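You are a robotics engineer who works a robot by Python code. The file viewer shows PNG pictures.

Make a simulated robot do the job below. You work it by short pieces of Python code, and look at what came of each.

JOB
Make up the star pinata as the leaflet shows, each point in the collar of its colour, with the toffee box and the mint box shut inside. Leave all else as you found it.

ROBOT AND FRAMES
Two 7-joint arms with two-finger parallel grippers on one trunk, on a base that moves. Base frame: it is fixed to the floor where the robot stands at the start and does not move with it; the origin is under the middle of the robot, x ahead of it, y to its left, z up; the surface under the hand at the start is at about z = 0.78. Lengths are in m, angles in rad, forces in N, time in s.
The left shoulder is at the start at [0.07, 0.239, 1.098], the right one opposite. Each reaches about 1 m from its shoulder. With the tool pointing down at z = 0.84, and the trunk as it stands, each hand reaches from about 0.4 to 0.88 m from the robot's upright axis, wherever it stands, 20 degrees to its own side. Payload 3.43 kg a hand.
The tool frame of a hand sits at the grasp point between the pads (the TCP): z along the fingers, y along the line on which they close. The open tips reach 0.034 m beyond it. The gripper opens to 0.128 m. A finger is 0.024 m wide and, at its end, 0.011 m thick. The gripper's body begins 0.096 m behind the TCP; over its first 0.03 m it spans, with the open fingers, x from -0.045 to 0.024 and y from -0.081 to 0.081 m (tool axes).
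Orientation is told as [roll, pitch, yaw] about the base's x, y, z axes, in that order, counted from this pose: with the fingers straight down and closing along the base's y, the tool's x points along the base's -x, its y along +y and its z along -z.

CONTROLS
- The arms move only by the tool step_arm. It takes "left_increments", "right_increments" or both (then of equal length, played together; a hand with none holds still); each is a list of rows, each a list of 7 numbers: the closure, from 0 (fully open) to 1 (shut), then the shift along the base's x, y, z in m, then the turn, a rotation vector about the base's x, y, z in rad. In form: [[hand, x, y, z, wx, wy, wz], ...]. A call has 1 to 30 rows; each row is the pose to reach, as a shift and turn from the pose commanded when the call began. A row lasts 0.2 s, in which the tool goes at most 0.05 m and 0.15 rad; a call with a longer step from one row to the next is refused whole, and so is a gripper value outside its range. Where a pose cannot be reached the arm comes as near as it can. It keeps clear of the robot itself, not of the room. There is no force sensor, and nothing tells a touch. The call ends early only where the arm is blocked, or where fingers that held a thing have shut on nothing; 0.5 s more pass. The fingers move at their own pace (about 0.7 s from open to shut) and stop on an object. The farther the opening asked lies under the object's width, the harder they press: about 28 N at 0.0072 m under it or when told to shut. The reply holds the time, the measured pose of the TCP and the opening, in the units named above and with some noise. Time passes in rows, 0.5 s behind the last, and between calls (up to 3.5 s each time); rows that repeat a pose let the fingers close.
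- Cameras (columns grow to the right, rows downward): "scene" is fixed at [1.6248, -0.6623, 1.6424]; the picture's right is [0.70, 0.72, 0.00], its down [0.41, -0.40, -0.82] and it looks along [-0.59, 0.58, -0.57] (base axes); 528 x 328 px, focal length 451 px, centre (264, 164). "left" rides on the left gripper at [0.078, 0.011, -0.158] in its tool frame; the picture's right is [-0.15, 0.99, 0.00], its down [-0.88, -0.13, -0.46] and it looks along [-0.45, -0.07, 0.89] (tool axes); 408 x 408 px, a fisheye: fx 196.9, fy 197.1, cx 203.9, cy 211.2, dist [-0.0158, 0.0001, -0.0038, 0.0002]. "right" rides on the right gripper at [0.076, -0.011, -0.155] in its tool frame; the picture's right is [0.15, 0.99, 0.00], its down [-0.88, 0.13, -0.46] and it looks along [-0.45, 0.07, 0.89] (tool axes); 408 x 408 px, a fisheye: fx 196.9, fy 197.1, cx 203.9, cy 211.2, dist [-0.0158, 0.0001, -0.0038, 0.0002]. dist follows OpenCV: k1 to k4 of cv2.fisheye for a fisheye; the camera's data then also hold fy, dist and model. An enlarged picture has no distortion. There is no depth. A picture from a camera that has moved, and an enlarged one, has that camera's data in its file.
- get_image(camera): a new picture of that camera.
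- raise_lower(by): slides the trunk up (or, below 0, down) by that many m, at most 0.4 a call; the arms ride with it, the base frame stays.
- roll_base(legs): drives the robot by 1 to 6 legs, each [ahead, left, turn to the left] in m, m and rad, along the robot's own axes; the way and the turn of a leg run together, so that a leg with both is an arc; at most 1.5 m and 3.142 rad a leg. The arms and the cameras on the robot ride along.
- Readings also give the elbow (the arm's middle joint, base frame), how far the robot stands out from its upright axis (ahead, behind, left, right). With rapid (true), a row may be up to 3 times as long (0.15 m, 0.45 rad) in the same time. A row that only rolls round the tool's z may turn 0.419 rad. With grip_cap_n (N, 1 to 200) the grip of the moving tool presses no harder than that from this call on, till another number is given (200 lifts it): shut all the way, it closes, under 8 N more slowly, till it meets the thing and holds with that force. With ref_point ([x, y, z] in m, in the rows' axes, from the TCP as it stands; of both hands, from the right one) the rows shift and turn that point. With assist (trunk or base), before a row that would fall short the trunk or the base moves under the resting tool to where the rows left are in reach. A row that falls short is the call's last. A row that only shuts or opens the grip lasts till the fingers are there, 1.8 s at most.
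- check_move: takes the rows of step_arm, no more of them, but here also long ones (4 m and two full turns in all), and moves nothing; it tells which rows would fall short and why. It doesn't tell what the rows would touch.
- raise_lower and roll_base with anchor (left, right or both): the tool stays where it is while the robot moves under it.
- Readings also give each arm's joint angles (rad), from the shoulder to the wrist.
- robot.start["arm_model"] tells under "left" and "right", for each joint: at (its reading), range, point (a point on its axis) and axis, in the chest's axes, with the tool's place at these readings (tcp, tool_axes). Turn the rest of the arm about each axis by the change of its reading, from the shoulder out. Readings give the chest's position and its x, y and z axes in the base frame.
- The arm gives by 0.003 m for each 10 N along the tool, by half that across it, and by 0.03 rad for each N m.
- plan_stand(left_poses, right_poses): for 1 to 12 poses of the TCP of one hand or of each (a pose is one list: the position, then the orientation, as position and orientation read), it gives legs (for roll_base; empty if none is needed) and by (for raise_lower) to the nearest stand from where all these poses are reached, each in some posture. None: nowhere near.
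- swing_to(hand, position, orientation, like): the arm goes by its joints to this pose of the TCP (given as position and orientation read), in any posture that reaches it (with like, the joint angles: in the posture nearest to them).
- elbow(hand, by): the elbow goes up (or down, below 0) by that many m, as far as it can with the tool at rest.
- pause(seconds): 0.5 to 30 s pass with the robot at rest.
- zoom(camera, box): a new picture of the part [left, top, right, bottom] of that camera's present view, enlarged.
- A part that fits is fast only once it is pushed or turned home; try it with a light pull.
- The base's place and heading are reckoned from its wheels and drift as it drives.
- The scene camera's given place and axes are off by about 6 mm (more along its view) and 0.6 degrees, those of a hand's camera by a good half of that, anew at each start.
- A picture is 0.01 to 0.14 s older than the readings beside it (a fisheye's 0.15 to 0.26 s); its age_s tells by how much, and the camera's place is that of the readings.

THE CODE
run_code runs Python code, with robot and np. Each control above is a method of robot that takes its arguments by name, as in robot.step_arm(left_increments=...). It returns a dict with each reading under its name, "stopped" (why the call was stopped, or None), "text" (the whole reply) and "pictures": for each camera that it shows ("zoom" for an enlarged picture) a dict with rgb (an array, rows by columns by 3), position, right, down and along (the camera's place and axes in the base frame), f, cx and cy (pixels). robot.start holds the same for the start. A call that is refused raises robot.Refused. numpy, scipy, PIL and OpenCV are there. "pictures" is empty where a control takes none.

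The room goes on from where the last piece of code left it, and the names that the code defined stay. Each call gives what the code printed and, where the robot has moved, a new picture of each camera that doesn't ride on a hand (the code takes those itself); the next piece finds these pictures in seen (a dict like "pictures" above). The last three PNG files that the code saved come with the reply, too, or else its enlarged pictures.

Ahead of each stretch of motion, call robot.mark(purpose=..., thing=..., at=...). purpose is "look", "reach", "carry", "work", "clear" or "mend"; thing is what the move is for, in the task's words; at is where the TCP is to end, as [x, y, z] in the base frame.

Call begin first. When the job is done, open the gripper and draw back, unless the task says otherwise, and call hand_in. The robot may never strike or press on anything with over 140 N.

Request:
begin()

```text
The code runs in /workdir/runs/start0.
t: 0.0
left_position: [0.5485, 0.2313, 0.9535]
left_orientation: [-0.001, 0.001, -0.001]
left_grip_width: 0.1278
left_joint angles: [1.374, 0.726, -1.021, 1.967, 1.59, -2.011, 1.204]
left_elbow: [0.4036, 0.5042, 1.0477]
right_position: [0.4878, -0.1861, 0.9692]
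right_orientation: [0.002, 0.001, 0.001]
right_grip_width: 0.1279
right_joint angles: [1.733, 0.757, -1.447, 2.145, 1.796, -1.702, 1.41]
right_elbow: [0.3979, -0.5111, 1.1564]
trunk travel left (down, up): [-0.578, 0.362]
robot x, y, heading: [0.0021, -0.0014, -0.0]
stands out: [0.602, 0.299, 0.586, 0.583]
chest position: [0.0055, 0.0003, 1.0992]
chest axes: [[1.0, 0.0, -0.0041], [0.0, 1.0, -0.0001], [0.0041, 0.0001, 1.0]]
at 0 s; pictures: scene
```

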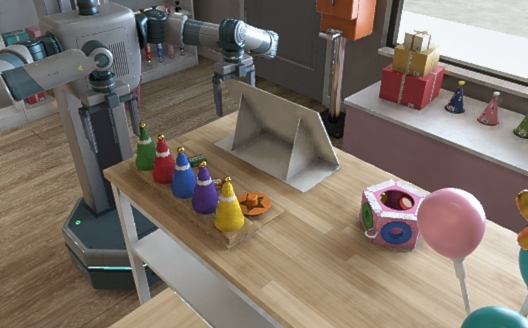

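```python
from PIL import Image
import json
def save(p,name,scale=1):
    im=Image.fromarray(np.asarray(p['rgb']).astype(np.uint8))
    if scale!=1: im=im.resize((int(im.width*scale),int(im.height*scale)),Image.LANCZOS)
    im.save(name)
print(robot.start.keys())
print(robot.start['arm_model'])
r=robot.get_image(camera='left'); L0=r['pictures']['left']; save(L0,'l.png',2)
r=robot.get_image(camera='right'); R0=r['pictures']['right']; save(R0,'r.png',2)
r=robot.get_image(camera='scene'); S0=r['pictures']['scene']; save(S0,'s.png',2.5)
for p in (L0,R0,S0): print({k:v for k,v in p.items() if k!='rgb'})
print(r['text'])
```

```text
dict_keys(['stopped', 'text', 't', 'left_position', 'left_orientation', 'left_grip_width', 'left_joint angles', 'left_elbow', 'right_position', 'right_orientation', 'right_grip_width', 'right_joint angles', 'right_elbow', 'trunk travel left (down, up)', 'robot x, y, heading', 'stands out', 'chest position', 'chest axes', 'pictures', 'arm_model'])
{'left': {'at': [1.37427, 0.72571, -1.02102, 1.96716, 1.59017, -2.01114, 1.20445], 'range': [[-1.15192, 2.96706], [-0.40143, 2.56563], [-2.56563, 2.56563], [0.03491, 2.51327], [-2.86234, 2.86234], [-2.00713, 2.00713], [-3.00197, 3.00197]], 'point': [[0.0655, 0.1632, 0.0006], [0.0655, 0.2394, 0.0006], [0.1599, 0.3247, -0.0177], [0.4014, 0.5028, -0.0474], [0.4664, 0.4238, -0.0005], [0.5399, 0.2305, 0.0976], [0.5403, 0.2305, 0.0426]], 'axis': [[0.0, -1.0, -0.0001], [0.1913, -0.0001, 0.9815], [-0.7343, -0.6636, 0.143], [0.1773, -0.3908, -0.9032], [-0.3211, 0.8446, -0.4285], [-0.9336, -0.3583, -0.0067], [-0.0071, -0.0002, 1.0]], 'slides': [False, False, False, False, False, False, False], 'tcp': [0.5416, 0.2305, -0.1384], 'tool_axes': [[-1.0, -0.0001, -0.0071], [-0.0001, 1.0, 0.0002], [0.0071, 0.0002, -1.0]]},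 'right': {'at': [1.73329, 0.75695, -1.44653, 2.14553, 1.79664, -1.70205, 1.41092], 'range': [[-1.15192, 2.96706], [-0.40143, 2.56563], [-2.56563, 2.56563], [0.03491, 2.51327], [-2.86234, 2.86234], [-2.00713, 2.00713], [-3.00197, 3.00197]], 'point': [[0.0655, -0.1634, 0.0006], [0.0655, -0.2395, 0.0006], [0.1576, -0.3278, 0.0161], [0.3939, -0.5102, 0.0599], [0.442, -0.4107, 0.0816], [0.4779, -0.1867, 0.1118], [0.4783, -0.1867, 0.0568]], 'axis': [[0.0, -1.0, -0.0001], [0.1658, 0.0001, -0.9862], [0.7169, -0.6867, 0.1204], [-0.2485, -0.0902, 0.9644], [0.157, 0.9787, 0.132], [0.9872, -0.1594, 0.0072], [0.0073, 0.0, -1.0]], 'slides': [False, False, False, False, False, False, False], 'tcp': [0.4796, -0.1867, -0.1242], 'tool_axes': [[-1.0, 0.0001, -0.0073], [0.0001, 1.0, 0.0], [0.0073, 0.0, -1.0]]}}
{'position': array([0.4716, 0.242 , 1.1121]), 'right': array([0.1455, 0.9893, 0.    ]), 'down': array([ 0.8813, -0.1295,  0.4545]), 'along': array([ 0.4497, -0.0661, -0.8907]), 'f': 196.9, 'cx': 203.9, 'cy': 211.2, 'fy': 197.1, 'dist': array([-0.0158,  0.0001, -0.0038,  0.0002]), 'model': 'fisheye', 'age_s': 0.23}
{'position': array([ 0.4127, -0.1979,  1.1248]), 'right': array([-1.466e-01,  9.892e-01,  7.000e-04]), 'down': array([0.8811, 0.1302, 0.4547]), 'along': array([ 0.4497,  0.0672, -0.8906]), 'f': 196.9, 'cx': 203.9, 'cy': 211.2, 'fy': 197.1, 'dist': array([-0.0158,  0.0001, -0.0038,  0.0002]), 'model': 'fisheye', 'age_s': 0.223}
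{'position': array([ 1.6248, -0.6623,  1.6424]), 'right': array([0.6986, 0.7155, 0.    ]), 'down': array([ 0.4056, -0.396 , -0.8238]), 'along': array([-0.5894,  0.5755, -0.5669]), 'f': 450.6, 'cx': 264.0, 'cy': 164.0, 'age_s': 0.071}
taken
at 0 s; pictures: l.png, r.png, s.png
```

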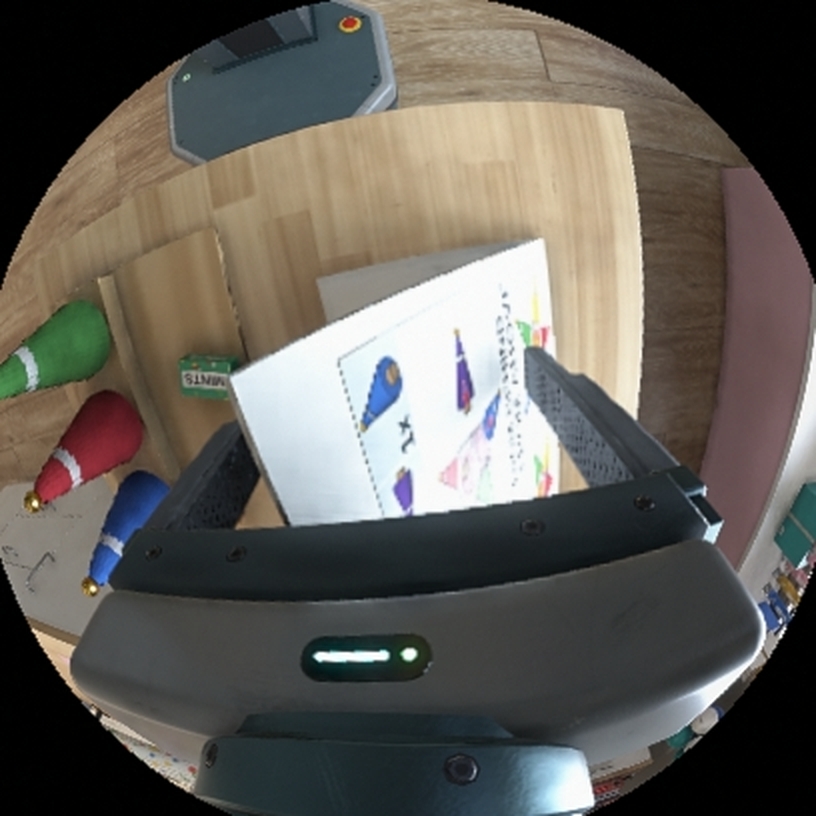

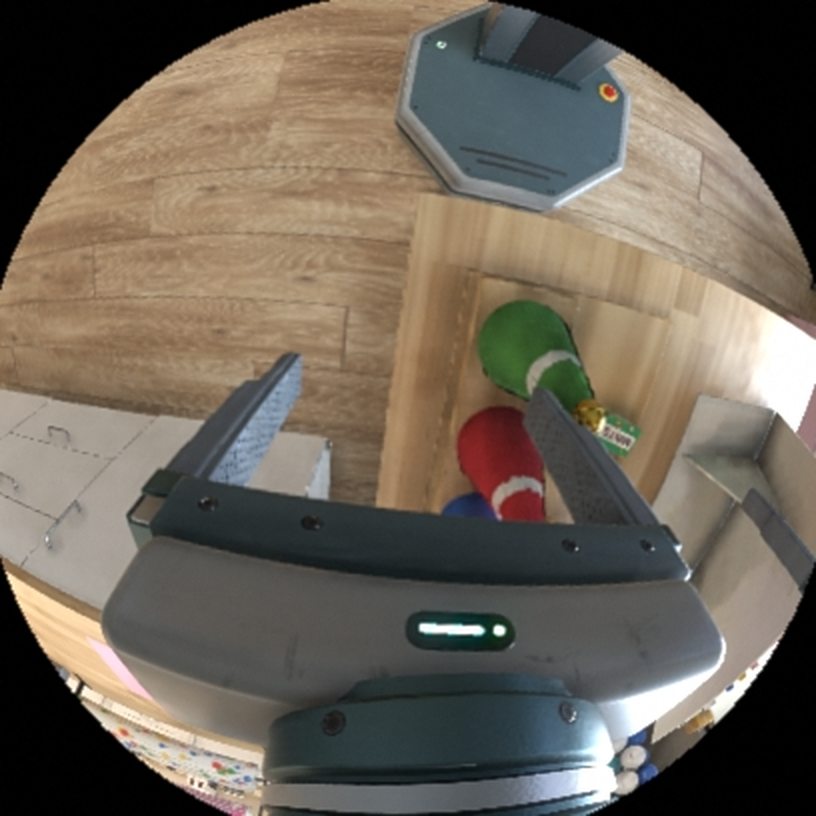

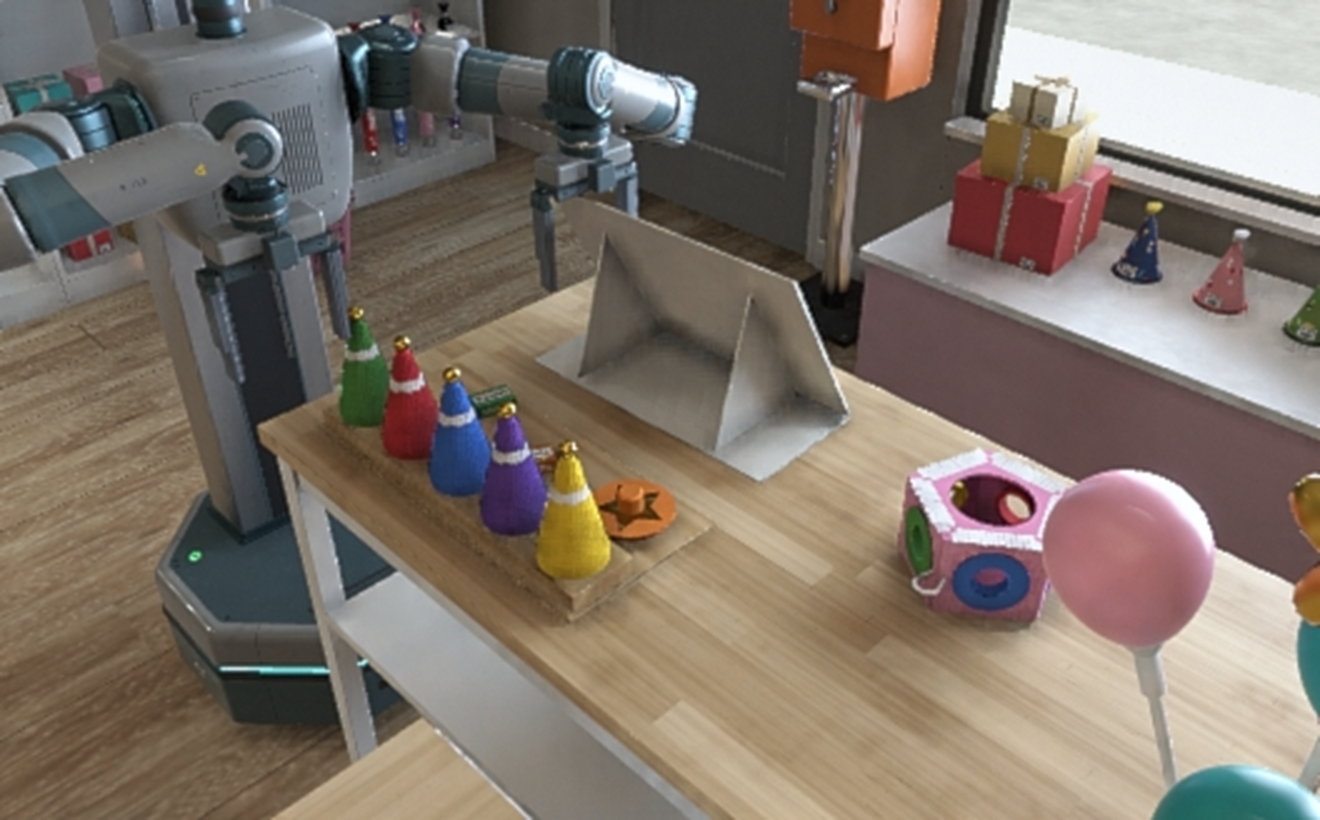

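```python
def zoom(cam,box,name,scale=1):
    r=robot.zoom(camera=cam,box=box); p=r['pictures']['zoom']; save(p,name,scale)
    print(name,p['rgb'].shape,{k:v for k,v in p.items() if k!='rgb'}); return p
Z1=zoom('scene',[345,165,445,265],'z1.png')
Z2=zoom('scene',[120,110,300,260],'z2.png')
Z3=zoom('left',[150,115,300,265],'z3.png')
```

```text
z1.png (328, 528, 3) {'position': array([ 1.6248, -0.6623,  1.6424]), 'right': array([0.6986, 0.7155, 0.    ]), 'down': array([ 0.4056, -0.396 , -0.8238]), 'along': array([-0.5894,  0.5755, -0.5669]), 'f': 1477.9, 'cx': -165.7, 'cy': -3.3, 'age_s': 0.071}
z2.png (328, 528, 3) {'position': array([ 1.6248, -0.6623,  1.6424]), 'right': array([0.6986, 0.7155, 0.    ]), 'down': array([ 0.4056, -0.396 , -0.8238]), 'along': array([-0.5894,  0.5755, -0.5669]), 'f': 985.3, 'cx': 382.1, 'cy': 118.1, 'age_s': 0.071}
z3.png (408, 408, 3) {'position': array([0.4716, 0.242 , 1.1121]), 'right': array([0.1455, 0.9893, 0.    ]), 'down': array([ 0.8813, -0.1295,  0.4545]), 'along': array([ 0.4497, -0.0661, -0.8907]), 'f': 454.0, 'cx': 139.8, 'cy': 268.0, 'age_s': 0.23}
at 0 s; pictures: z1.png, z2.png, z3.png
```

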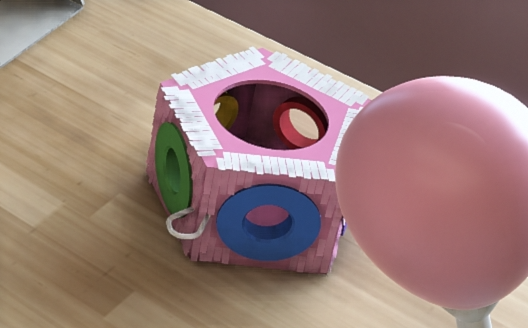

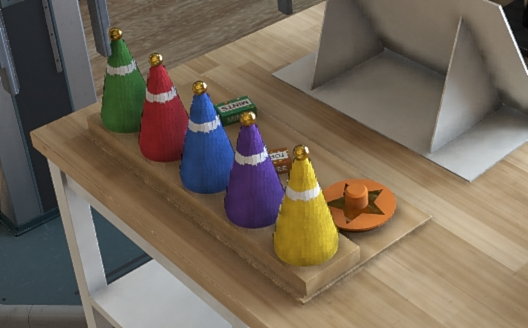

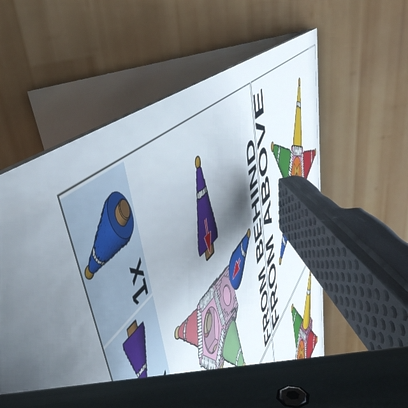

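```python
import cv2
from scipy.spatial.transform import Rotation as Rot
np.set_printoptions(precision=4,suppress=True)
def ray(p,u,v):
    if p.get('model')=='fisheye':
        K=np.array([[p['f'],0,p['cx']],[0,p['fy'],p['cy']],[0,0,1.]])
        x=(u-p['cx'])/p['f']; y=(v-p['cy'])/p['fy']; td=np.hypot(x,y); th=td
        k=p['dist']
        for _ in range(20): th=td/(1+k[0]*th**2+k[1]*th**4+k[2]*th**6+k[3]*th**8)
        d=np.array([np.sin(th)*x/max(td,1e-9),np.sin(th)*y/max(td,1e-9),np.cos(th)])
    else:
        d=np.array([(u-p['cx'])/p['f'],(v-p['cy'])/p['f'],1.])
    w=d[0]*np.array(p['right'])+d[1]*np.array(p['down'])+d[2]*np.array(p['along'])
    return np.array(p['position']),w/np.linalg.norm(w)
def onz(p,u,v,z):
    o,d=ray(p,u,v); return o+d*(z-o[2])/d[2]
def proj(p,X):
    d=np.asarray(X)-np.array(p['position']); x,y,z=d@np.array(p['right']),d@np.array(p['down']),d@np.array(p['along'])
    if p.get('model')=='fisheye':
        r=np.hypot(x,y); th=np.arctan2(r,z); k=p['dist']; td=th*(1+k[0]*th**2+k[1]*th**4+k[2]*th**6+k[3]*th**8)
        return np.stack([p['cx']+p['f']*td*x/r,p['cy']+p['fy']*td*y/r],-1)
    return np.stack([p['cx']+p['f']*x/z,p['cy']+p['f']*y/z],-1)
def tri(obs):
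    A=np.zeros((3,3));b=np.zeros(3);rs=[]
    for p,u,v in obs:
        o,d=ray(p,u,v);M=np.eye(3)-np.outer(d,d);A+=M;b+=M@o;rs.append((o,M))
    X=np.linalg.solve(A,b); return X,[float(np.linalg.norm(M@(X-o))) for o,M in rs]
print('table corner',onz(S0,259/2.5,426/2.5,.78),onz(R0,417/2,194/2,.78),onz(L0,622/2,108/2,.78),onz(L0,640/2,400/2,.78))
print('table edge',onz(S0,710/2.5,818/2.5,.78),onz(S0,1280/2.5,572/2.5,.78),onz(S0,860/2.5,378/2.5,.78))
print('corner tri',tri([(S0,259/2.5,426/2.5),(R0,417/2,194/2)]))
print('green tip',tri([(Z2,116,34),(R0,591/2,416/2)]))
print('red tip',tri([(Z2,156,60),(L0,35/2,501/2)]))
print('blue tip',tri([(Z2,200,87),(L0,91/2,585/2)]))
print('easel top',tri([(S0,563/2.5,203/2.5),(L0,229/2,375/2)]))
for nm,uv in dict(a=(536,359),b=(759,481),c=(849,420)).items(): print('easel foot',nm,onz(S0,uv[0]/2.5,uv[1]/2.5,.782))
print('easel',onz(L0,318/2,278/2,.782),onz(L0,541/2,239/2,.782))
print('body foot',onz(Z1,188,261,.78),onz(Z1,329,274,.78),onz(Z1,149,181,.78))
print('lid',onz(Z2,357,204,.80))
print('mint',tri([(Z2,236,105),(L0,207/2,380/2),(R0,620/2,437/2)]))
```

```text
table corner [ 0.3842 -0.1925  0.78  ] [ 0.3736 -0.1957  0.78  ] [0.3527 0.4548 0.78  ] [0.6486 0.4621 0.78  ]
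table edge [ 1.2147 -0.2     0.78  ] [1.4404 0.4857 0.78  ] [0.8681 0.4703 0.78  ]
corner tri (array([ 0.3743, -0.1924,  0.7741]), [0.0034518286818051103, 0.0034518286818051767])
green tip (array([ 0.4857, -0.0817,  0.9449]), [0.0028914138451379048, 0.00289141384513797])
red tip (array([ 0.5827, -0.0828,  0.9513]), [0.006958994037552835, 0.0069589940375526516])
blue tip (array([ 0.6816, -0.0824,  0.9517]), [0.007601413334407848, 0.007601413334407723])
easel top (array([0.5126, 0.2087, 1.0185]), [0.02401034109818884, 0.02401034109818895])
easel foot a [0.5125 0.1738 0.782 ]
easel foot b [0.9262 0.1906 0.782 ]
easel foot c [0.9227 0.3746 0.782 ]
easel [0.4928 0.1627 0.782 ] [0.4833 0.3535 0.782 ]
body foot [1.2026 0.1538 0.78  ] [1.2908 0.2231 0.78  ] [1.1224 0.2115 0.78  ]
lid [0.8706 0.0271 0.8   ]
mint (array([0.5615, 0.0501, 0.8024]), [0.008822366917705963, 0.008052300247415838, 0.0014913579810210617])
at 0 s; pictures: none, as the robot has not moved
```

```python
print('pink counter base',onz(L0,724/2,170/2,0),onz(L0,722/2,300/2,0),onz(L0,700/2,460/2,0), onz(S0,857/2.5,375/2.5,0))
print('pink top corner',tri([(S0,862/2.5,250/2.5),(L0,760/2,168/2)]))
for z in (.7,.75,.8,.9): print(z,onz(S0,862/2.5,250/2.5,z),onz(S0,1318/2.5,428/2.5,z),onz(L0,812/2,290/2,z))
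print('post',onz(S0,830/2.5,320/2.5,0))
print('other counter',[onz(R0,u/2,v/2,0) for u,v in [(0,390),(210,420),(330,437)]])
for z in (.78,.9,1.0): print('other top corner',z,onz(S0,428/2.5,720/2.5,z),onz(S0,275/2.5,818/2.5,z),onz(S0,528/2.5,818/2.5,z))
def ortho(p,x0,x1,y0,y1,z,res):
    xs=np.arange(x1,x0,-res); ys=np.arange(y1,y0,-res)
    X,Y=np.meshgrid(xs,ys,indexing='ij'); P=np.stack([X,Y,np.full_like(X,z)],-1)
    uv=proj(p,P).astype(np.float32)
    return cv2.remap(np.asarray(p['rgb']).astype(np.uint8),uv[...,0],uv[...,1],cv2.INTER_CUBIC)
Image.fromarray(np.hstack([ortho(L0,-1,2.5,-1,2.5,0,.006),ortho(R0,-1,2.5,-2.5,1,0,.006)])).save('o.png')
Z4=zoom('right',[0,150,200,350],'z4.png',2)
Z5=zoom('left',[280,50,408,330],'z5.png',2)
```

```text
pink counter base [0.2225 1.3853 0.    ] [0.7099 1.3459 0.    ] [1.3912 1.3625 0.    ] [0.1689 1.5008 0.    ]
pink top corner (array([0.3048, 1.1683, 0.4686]), [0.08368914023547569, 0.08368914023547583])
0.7 [0.5319 0.9298 0.7   ] [1.3407 0.9414 0.7   ] [0.5337 0.9095 0.7   ]
0.75 [0.5899 0.8453 0.75  ] [1.3558 0.8563 0.75  ] [0.5262 0.8285 0.75  ]
0.8 [0.6479 0.7608 0.8   ] [1.3709 0.7712 0.8   ] [0.5187 0.7475 0.8   ]
0.9 [0.7638 0.5919 0.9   ] [1.401  0.6011 0.9   ] [0.5036 0.5855 0.9   ]
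post [-0.0677  1.6816  0.    ]
other counter [array([ 1.1031, -2.2252,  0.    ]), array([ 1.0729, -0.8014,  0.    ]), array([ 1.0721, -0.3603,  0.    ])]
other top corner 0.78 [ 0.9492 -0.3155  0.78  ] [ 0.9458 -0.4754  0.78  ] [ 1.1022 -0.3152  0.78  ]
other top corner 0.9 [ 1.0432 -0.3637  0.9   ] [ 1.0403 -0.5014  0.9   ] [ 1.1749 -0.3635  0.9   ]
other top corner 1.0 [ 1.1216 -0.4039  1.    ] [ 1.119  -0.5231  1.    ] [ 1.2355 -0.4038  1.    ]
z4.png (408, 408, 3) {'position': array([ 0.4127, -0.1979,  1.1248]), 'right': array([-0.1466,  0.9892,  0.0007]), 'down': array([0.8811, 0.1302, 0.4547]), 'along': array([ 0.4497,  0.0672, -0.8906]), 'f': 149.8, 'cx': 321.2, 'cy': 86.5, 'age_s': 0.223}
z5.png (408, 408, 3) {'position': array([0.4716, 0.242 , 1.1121]), 'right': array([0.1455, 0.9893, 0.    ]), 'down': array([ 0.8813, -0.1295,  0.4545]), 'along': array([ 0.4497, -0.0661, -0.8907]), 'f': 95.1, 'cx': 203.8, 'cy': 203.8, 'age_s': 0.23}
at 0 s; pictures: o.png, z4.png, z5.png
```

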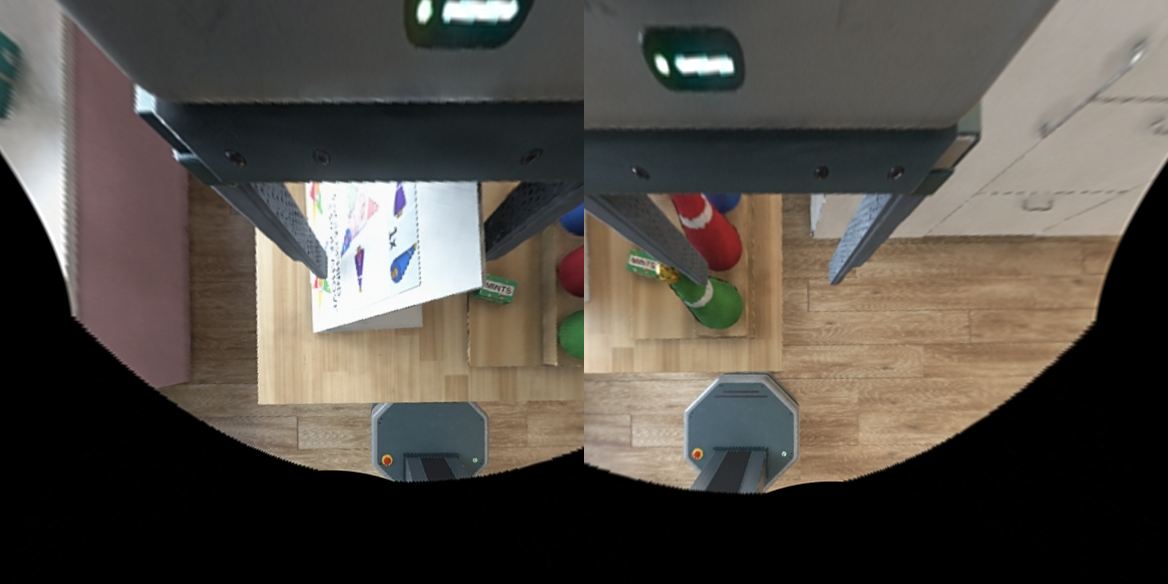

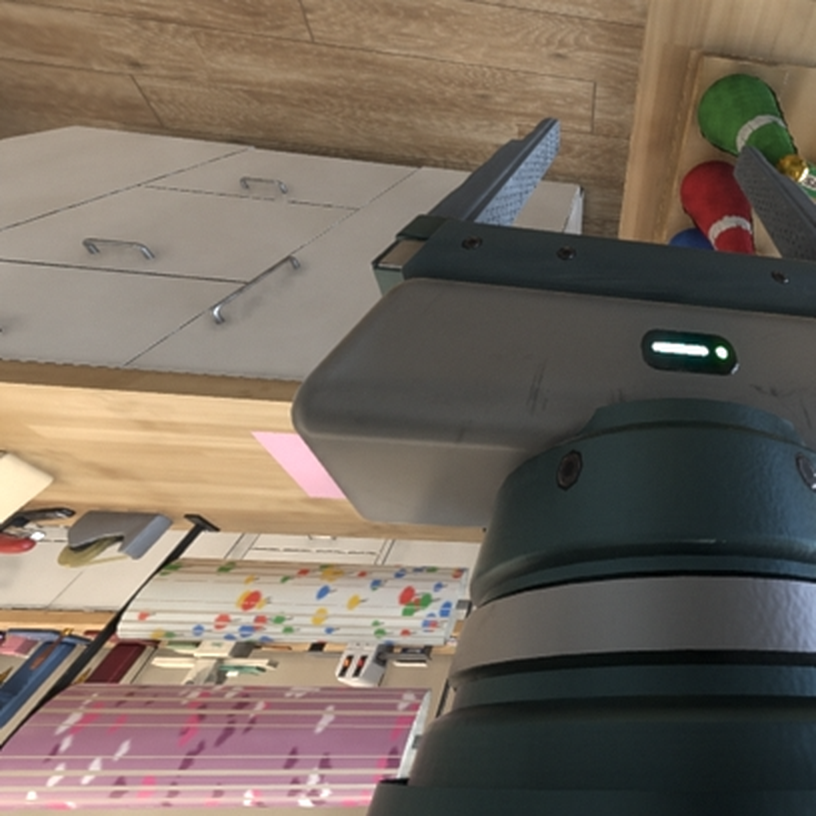

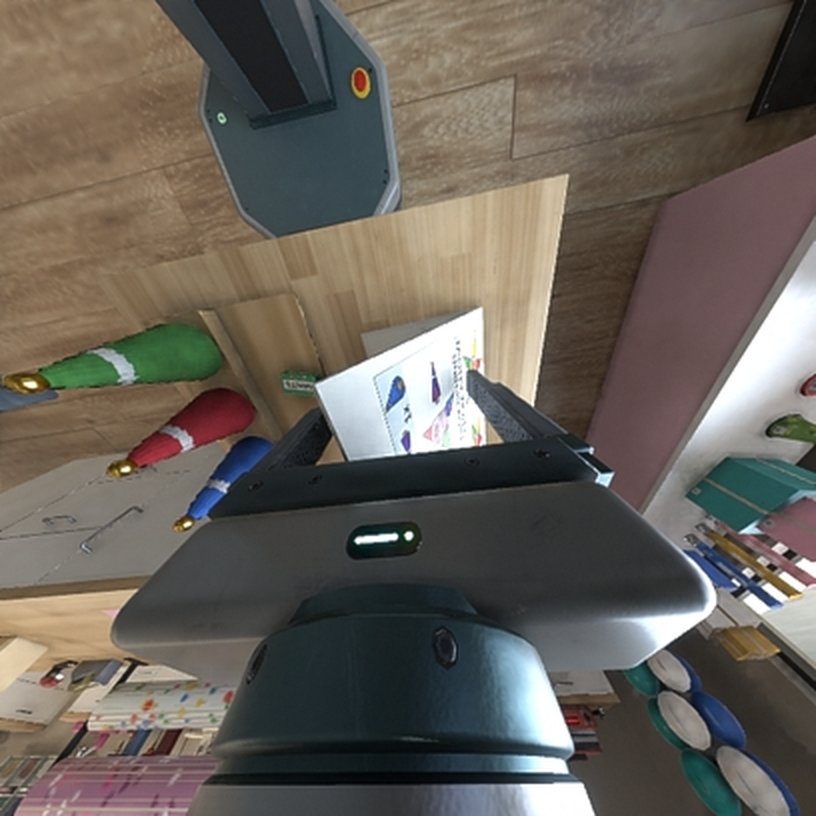

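```python
Z6=zoom('scene',[190,50,290,150],'z6.png',2)
Z7=zoom('scene',[200,60,360,200],'z7.png',2)
Z8=zoom('right',[300,150,408,330],'z8.png',2)
```

```text
z6.png (328, 528, 3) {'position': array([ 1.6248, -0.6623,  1.6424]), 'right': array([0.6986, 0.7155, 0.    ]), 'down': array([ 0.4056, -0.396 , -0.8238]), 'along': array([-0.5894,  0.5755, -0.5669]), 'f': 1477.9, 'cx': 342.7, 'cy': 373.9, 'age_s': 0.071}
z7.png (328, 528, 3) {'position': array([ 1.6248, -0.6623,  1.6424]), 'right': array([0.6986, 0.7155, 0.    ]), 'down': array([ 0.4056, -0.396 , -0.8238]), 'along': array([-0.5894,  0.5755, -0.5669]), 'f': 1055.7, 'cx': 226.5, 'cy': 243.7, 'age_s': 0.071}
z8.png (408, 408, 3) {'position': array([ 0.4127, -0.1979,  1.1248]), 'right': array([-0.1466,  0.9892,  0.0007]), 'down': array([0.8811, 0.1302, 0.4547]), 'along': array([ 0.4497,  0.0672, -0.8906]), 'f': 149.7, 'cx': 86.6, 'cy': 86.6, 'age_s': 0.223}
at 0 s; pictures: z6.png, z7.png, z8.png
```

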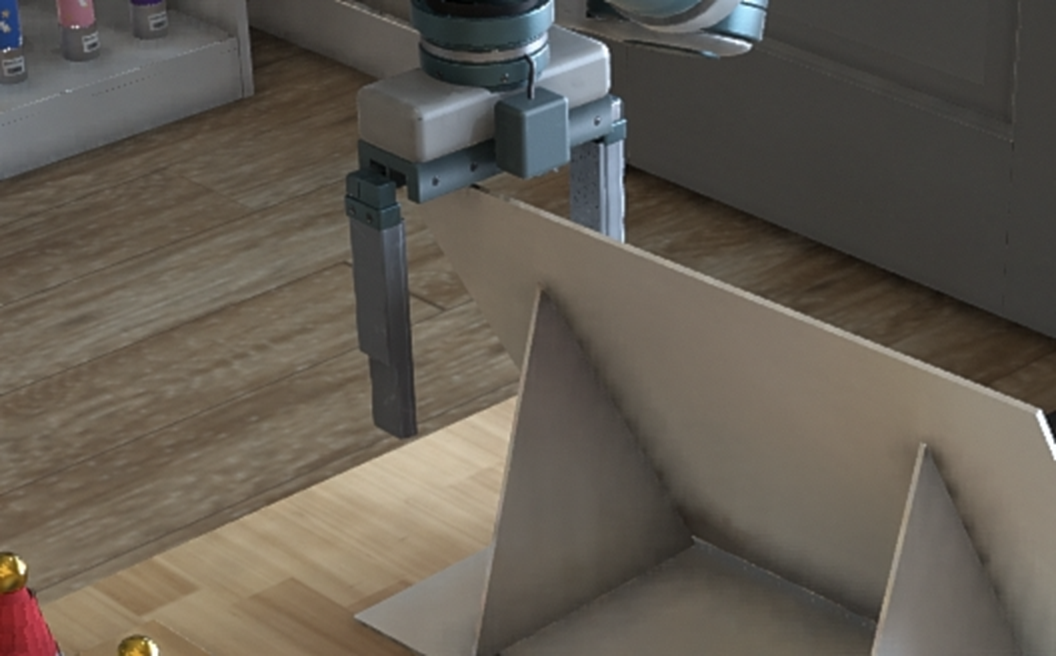

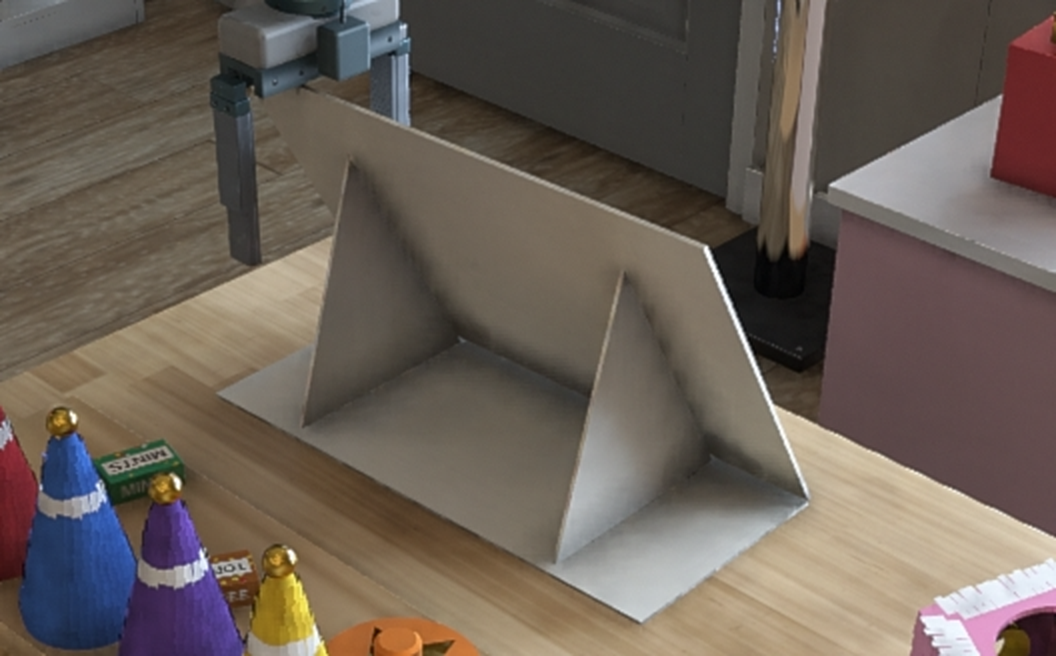

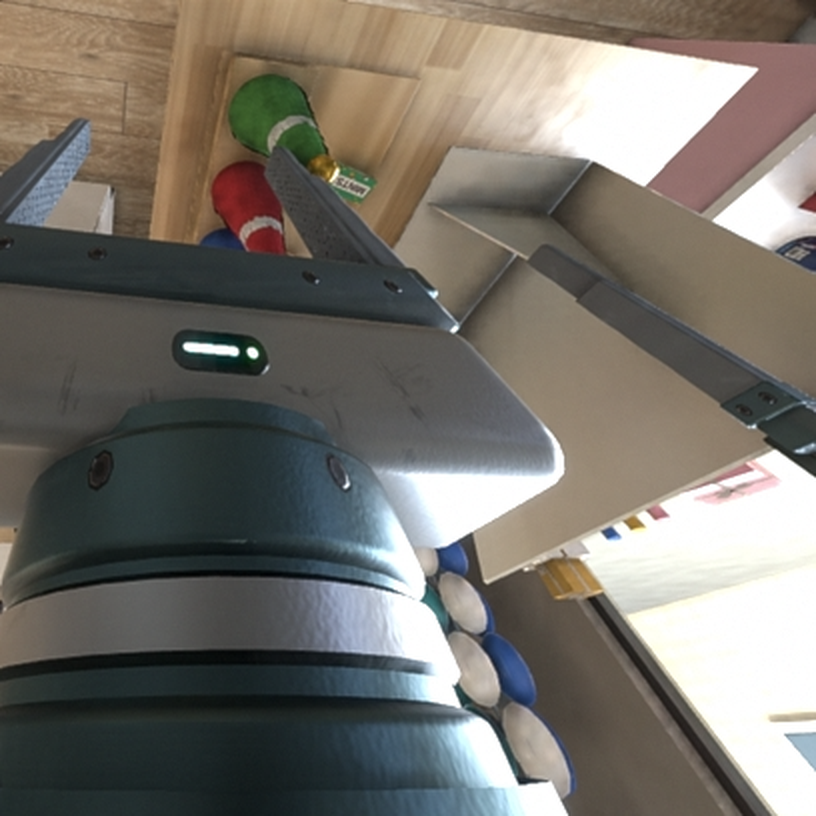

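```python
X,e=tri([(Z7,706/2,247/2),(Z8,485/2,582/2)]);print(X,e)
print(onz(L0,229/2,375/2,X[2]),onz(L0,287/2,524/2,X[2]),onz(Z6,472/2,187/2,X[2]),onz(Z8,765/2,447/2,X[2]))
print('finger tip check',tri([(Z6,400/2,434/2),(Z8,535/2,252/2)]))
print('foot corner',tri([(Z7,218/2,394/2),(Z8,452/2,147/2),(L0,318/2,278/2)]))
print('foot corner',tri([(Z8,590/2,160/2),(L0,541/2,239/2)]))
print('table corner',tri([(Z8,757/2,68/2),(L0,622/2,108/2)]))
print('tray corner',tri([(Z8,418/2,78/2),(L0,216/2,228/2)]))
print('green tip',tri([(Z8,322/2,168/2),(Z5,27/2,383/2),(Z2,116,34)]))
Z9=zoom('scene',[355,175,425,255],'z9.png',2)
Z10=zoom('scene',[200,170,290,250],'z10.png',2)
Z11=zoom('scene',[370,0,528,170],'z11.png',2)
```

```text
[0.9218 0.2369 1.0363] [0.0032990178232541597, 0.003299017823254489]
[0.4926 0.1992 1.0363] [0.5352 0.2001 1.0363] [0.5667 0.2219 1.0363] [0.5933 0.2026 1.0363]
finger tip check (array([0.5562, 0.1737, 0.9076]), [0.0030348609202285534, 0.0030348609202283765])
foot corner (array([0.5001, 0.1685, 0.7771]), [0.009614298201220756, 0.0012375498365099925, 0.009873345601156384])
foot corner (array([0.4878, 0.355 , 0.7757]), [0.004305873032784795, 0.00430587303278474])
table corner (array([0.3584, 0.4536, 0.7776]), [0.006344491838943888, 0.006344491838943761])
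tray corner (array([0.4272, 0.0791, 0.7819]), [0.001958798583010353, 0.001958798583010167])
green tip (array([ 0.4836, -0.0863,  0.9517]), [0.003652657213346758, 0.007736461411768889, 0.008400113484587511])
z9.png (328, 528, 3) {'position': array([ 1.6248, -0.6623,  1.6424]), 'right': array([0.6986, 0.7155, 0.    ]), 'down': array([ 0.4056, -0.396 , -0.8238]), 'along': array([-0.5894,  0.5755, -0.5669]), 'f': 1847.4, 'cx': -252.6, 'cy': -45.1, 'age_s': 0.071}
z10.png (328, 528, 3) {'position': array([ 1.6248, -0.6623,  1.6424]), 'right': array([0.6986, 0.7155, 0.    ]), 'down': array([ 0.4056, -0.396 , -0.8238]), 'along': array([-0.5894,  0.5755, -0.5669]), 'f': 1847.4, 'cx': 341.9, 'cy': -24.6, 'age_s': 0.071}
z11.png (328, 528, 3) {'position': array([ 1.6248, -0.6623,  1.6424]), 'right': array([0.6986, 0.7155, 0.    ]), 'down': array([ 0.4056, -0.396 , -0.8238]), 'along': array([-0.5894,  0.5755, -0.5669]), 'f': 869.4, 'cx': 18.6, 'cy': 316.4, 'age_s': 0.071}
at 0 s; pictures: z9.png, z10.png, z11.png
```

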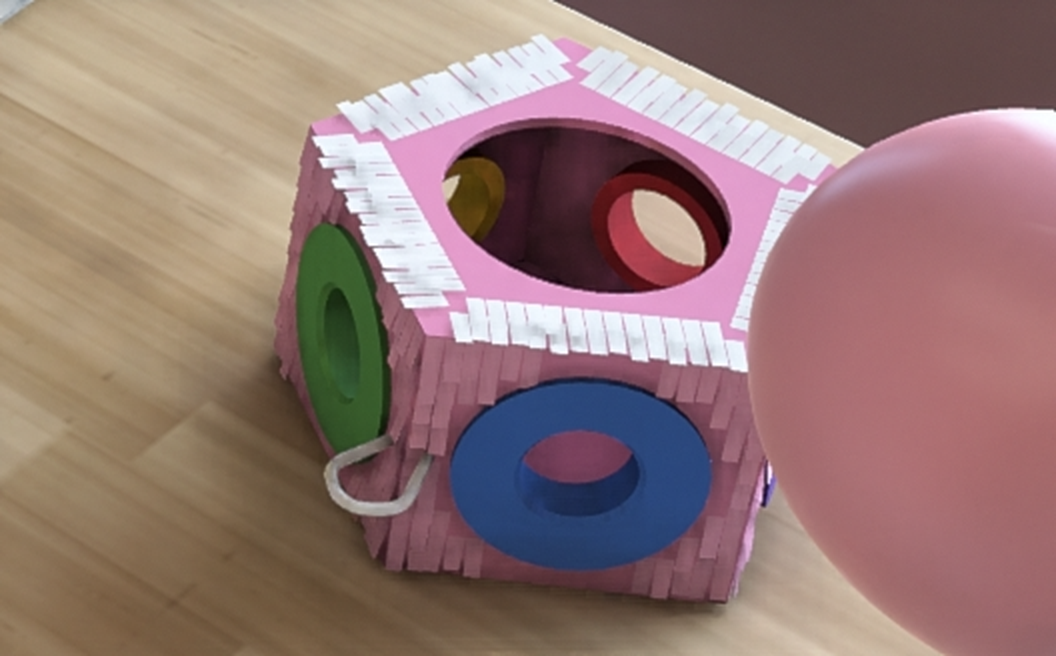

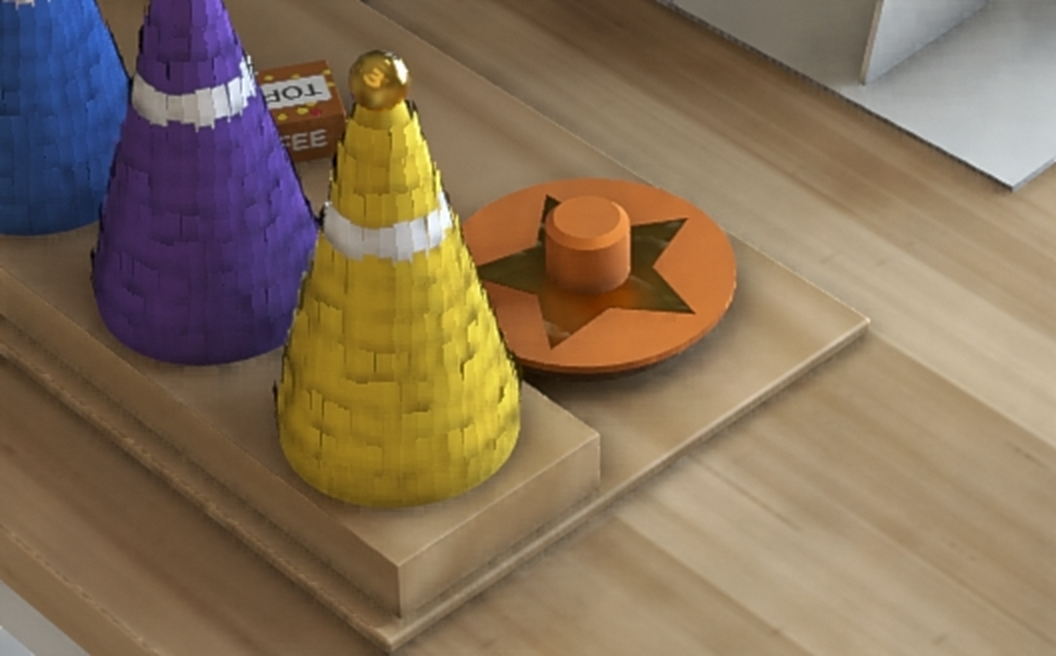

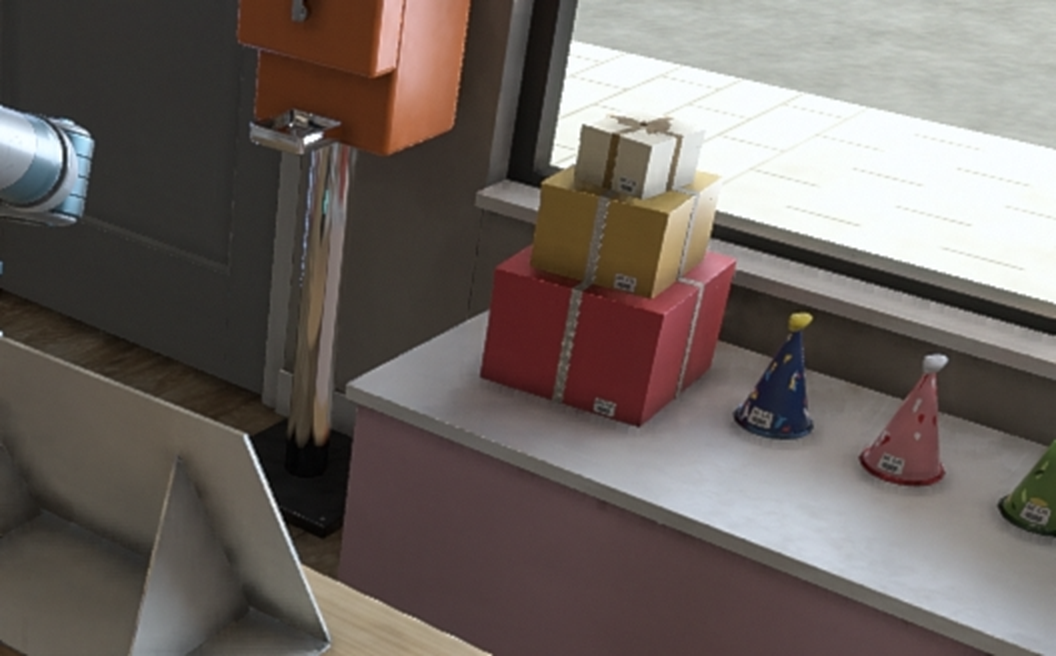

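```python
robot.mark(purpose='clear',thing='leaflet',at=[0.5485,0.2313,1.1535])
r=robot.raise_lower(by=0.2); print(r['text'])
def pic(cam,name=None,scale=2):
    r=robot.get_image(camera=cam); p=r['pictures'][cam]
    if name: save(p,name,scale)
    return p
L1=pic('left','l.png'); R1=pic('right','r.png')
```

```text
t: 3.1
left_position: [0.5491, 0.2292, 1.1534]
left_orientation: [-0.001, 0.001, -0.001]
left_grip_width: 0.1278
left_joint angles: [1.363, 0.724, -1.018, 1.969, 1.583, -2.012, 1.204]
left_elbow: [0.4062, 0.5032, 1.2467]
right_position: [0.487, -0.1867, 1.1681]
right_orientation: [0.002, 0.001, 0.001]
right_grip_width: 0.1279
right_joint angles: [1.724, 0.757, -1.443, 2.15, 1.791, -1.703, 1.414]
right_elbow: [0.3995, -0.5116, 1.3525]
trunk travel left (down, up): [-0.778, 0.162]
robot x, y, heading: [0.0021, -0.0014, -0.0]
stands out: [0.602, 0.299, 0.585, 0.583]
chest position: [0.0048, 0.0009, 1.3001]
chest axes: [[1.0, 0.0, -0.0038], [0.0, 1.0, 0.0], [0.0038, 0.0, 1.0]]
at 3 s; pictures: scene, l.png, r.png
```

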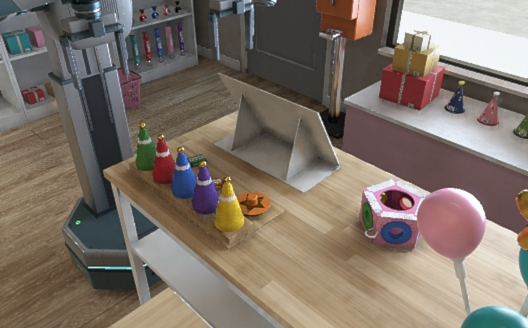

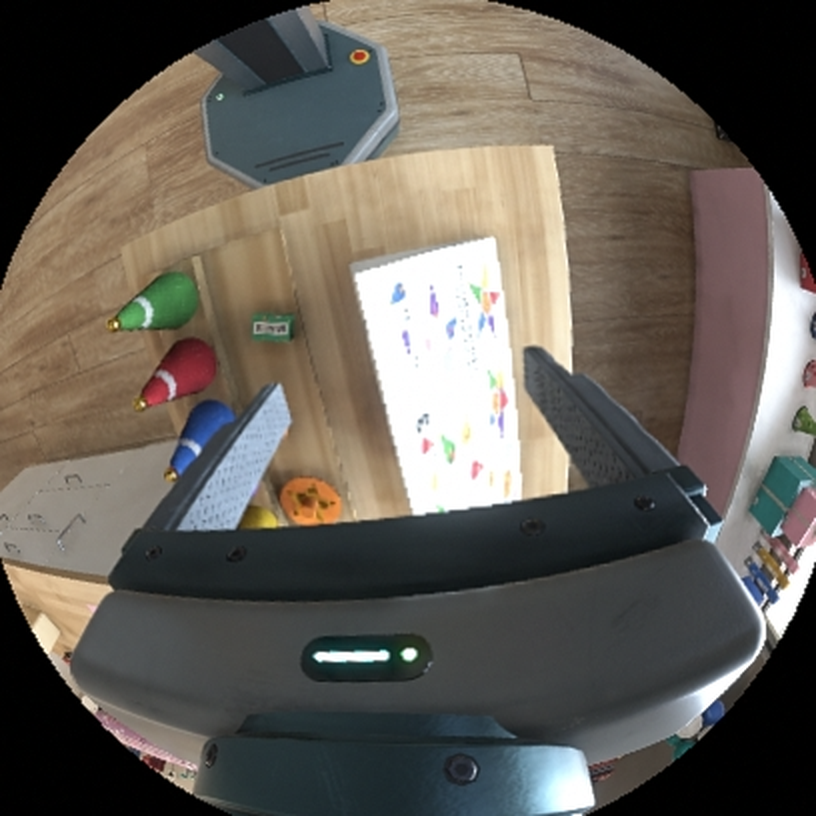

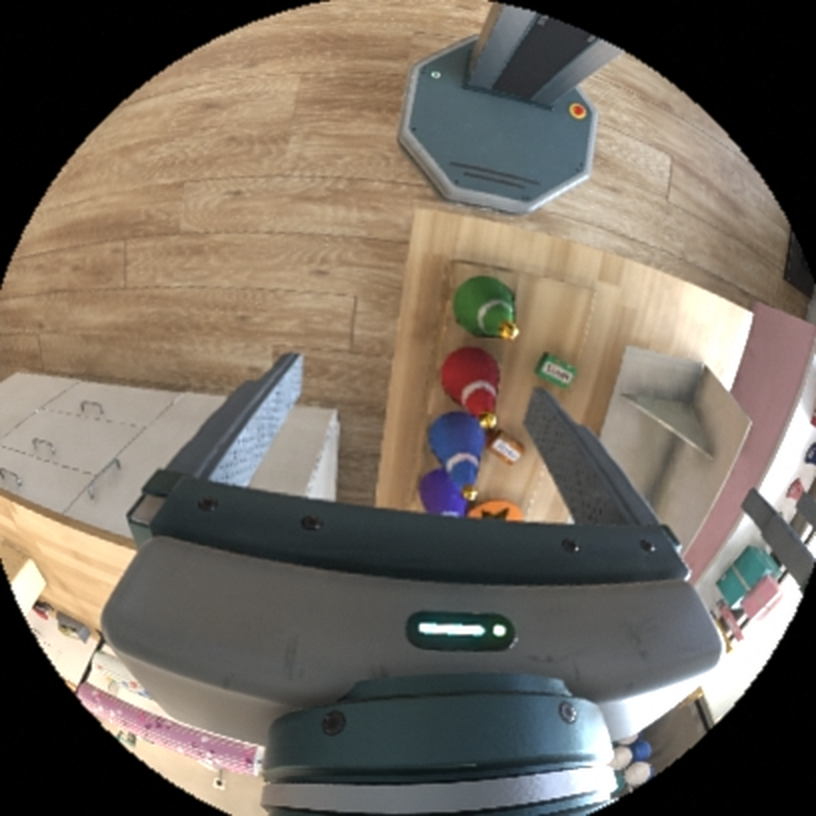

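```python
A1=zoom('left',[180,115,255,190],'a1.png',2)
A2=zoom('left',[190,180,265,260],'a2.png',2)
def plane_view(p,O,U,V,w,h,res):
    us=np.arange(0,w,res);vs=np.arange(0,h,res)
    UU,VV=np.meshgrid(us,vs); P=O+UU[...,None]*U+VV[...,None]*V
    uv=proj(p,P).astype(np.float32)
    return cv2.remap(np.asarray(p['rgb']).astype(np.uint8),uv[...,0],uv[...,1],cv2.INTER_CUBIC)
TR=np.array([0.4926,0.1992,1.0363]);BR=np.array([0.486,0.355,0.78]);U=-np.array([np.cos(.035),np.sin(.035),0]);V=(BR-TR)/np.linalg.norm(BR-TR)
O=TR-0.44*U
a=plane_view(A1,O,U,V,.45,.31,.0004);b=plane_view(A2,O,U,V,.45,.31,.0004)
Image.fromarray(np.where(a.sum(-1,keepdims=True)>0,a,b)).save('leaf.png')
```

```text
a1.png (408, 408, 3) {'position': array([0.4715, 0.2411, 1.3117]), 'right': array([ 0.1457,  0.9893, -0.0002]), 'down': array([ 0.8815, -0.1297,  0.4541]), 'along': array([ 0.4492, -0.0664, -0.8909]), 'f': 926.7, 'cx': 130.6, 'cy': 507.8, 'age_s': 0.228}
a2.png (408, 408, 3) {'position': array([0.4715, 0.2411, 1.3117]), 'right': array([ 0.1457,  0.9893, -0.0002]), 'down': array([ 0.8815, -0.1297,  0.4541]), 'along': array([ 0.4492, -0.0664, -0.8909]), 'f': 954.3, 'cx': 81.7, 'cy': 157.8, 'age_s': 0.228}
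at 3 s; pictures: a1.png, a2.png, leaf.png
```

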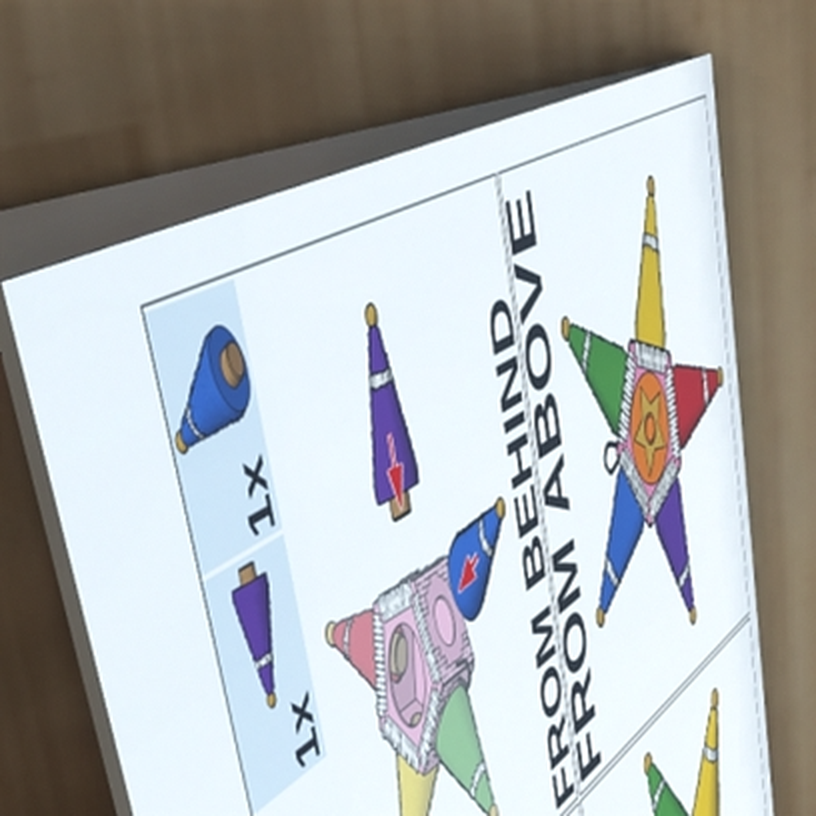

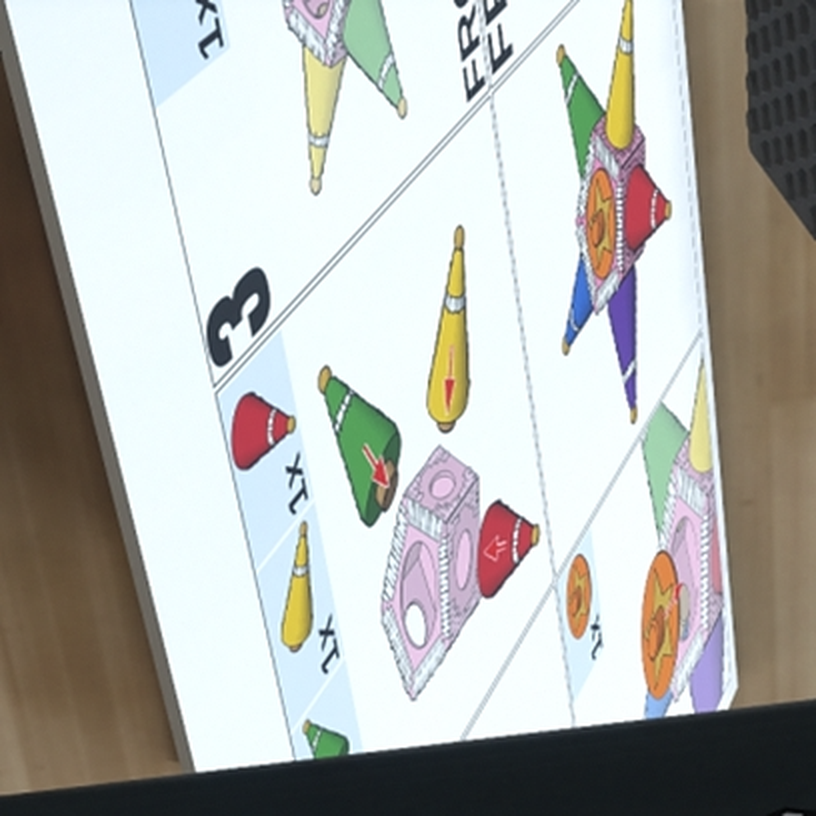

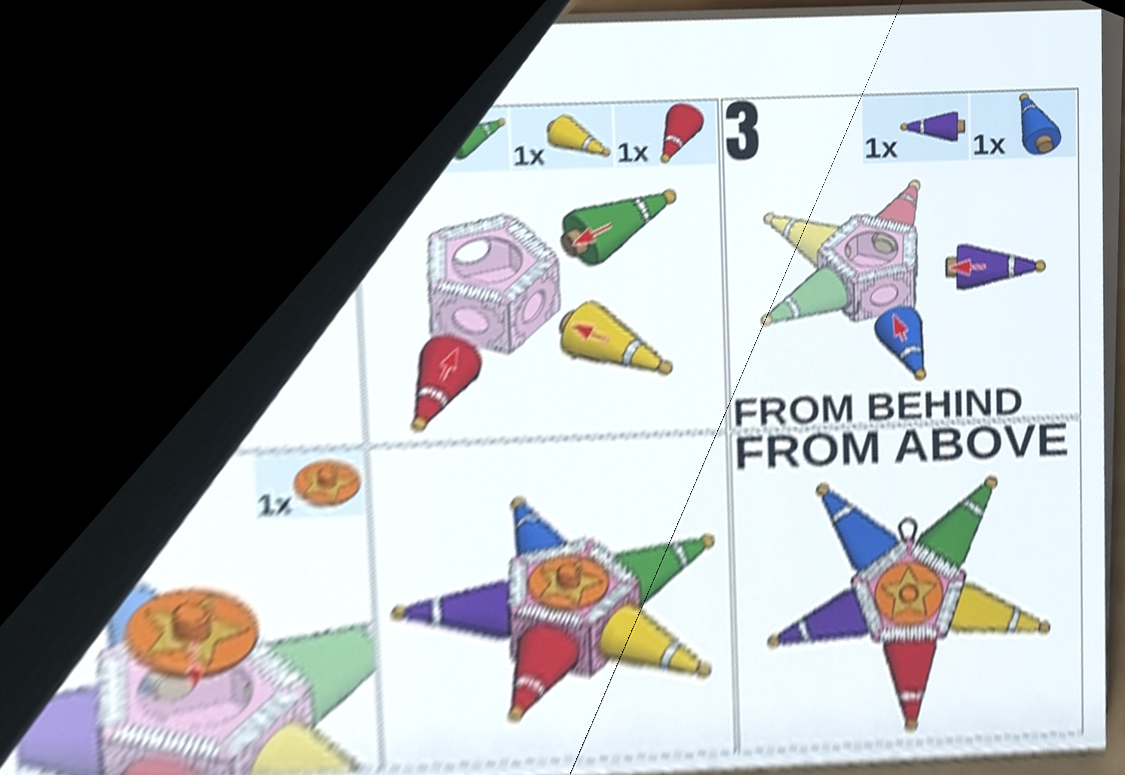

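```python
B1=zoom('left',[45,125,125,215],'b1.png',2)
B2=zoom('right',[215,165,295,245],'b2.png',2)
B3=zoom('left',[110,215,180,275],'b3.png',2)
```

```text
b1.png (408, 408, 3) {'position': array([0.4715, 0.2411, 1.3117]), 'right': array([ 0.1457,  0.9893, -0.0002]), 'down': array([ 0.8815, -0.1297,  0.4541]), 'along': array([ 0.4492, -0.0664, -0.8909]), 'f': 535.9, 'cx': 635.5, 'cy': 369.2, 'age_s': 0.228}
b2.png (408, 408, 3) {'position': array([ 0.4122, -0.1974,  1.3238]), 'right': array([-0.1482,  0.9889,  0.0008]), 'down': array([0.881 , 0.1316, 0.4545]), 'along': array([ 0.4494,  0.0681, -0.8908]), 'f': 895.3, 'cx': -50.6, 'cy': 235.9, 'age_s': 0.221}
b3.png (408, 408, 3) {'position': array([0.4715, 0.2411, 1.3117]), 'right': array([ 0.1457,  0.9893, -0.0002]), 'down': array([ 0.8815, -0.1297,  0.4541]), 'along': array([ 0.4492, -0.0664, -0.8909]), 'f': 972.6, 'cx': 526.5, 'cy': 15.8, 'age_s': 0.228}
at 3 s; pictures: b1.png, b2.png, b3.png
```

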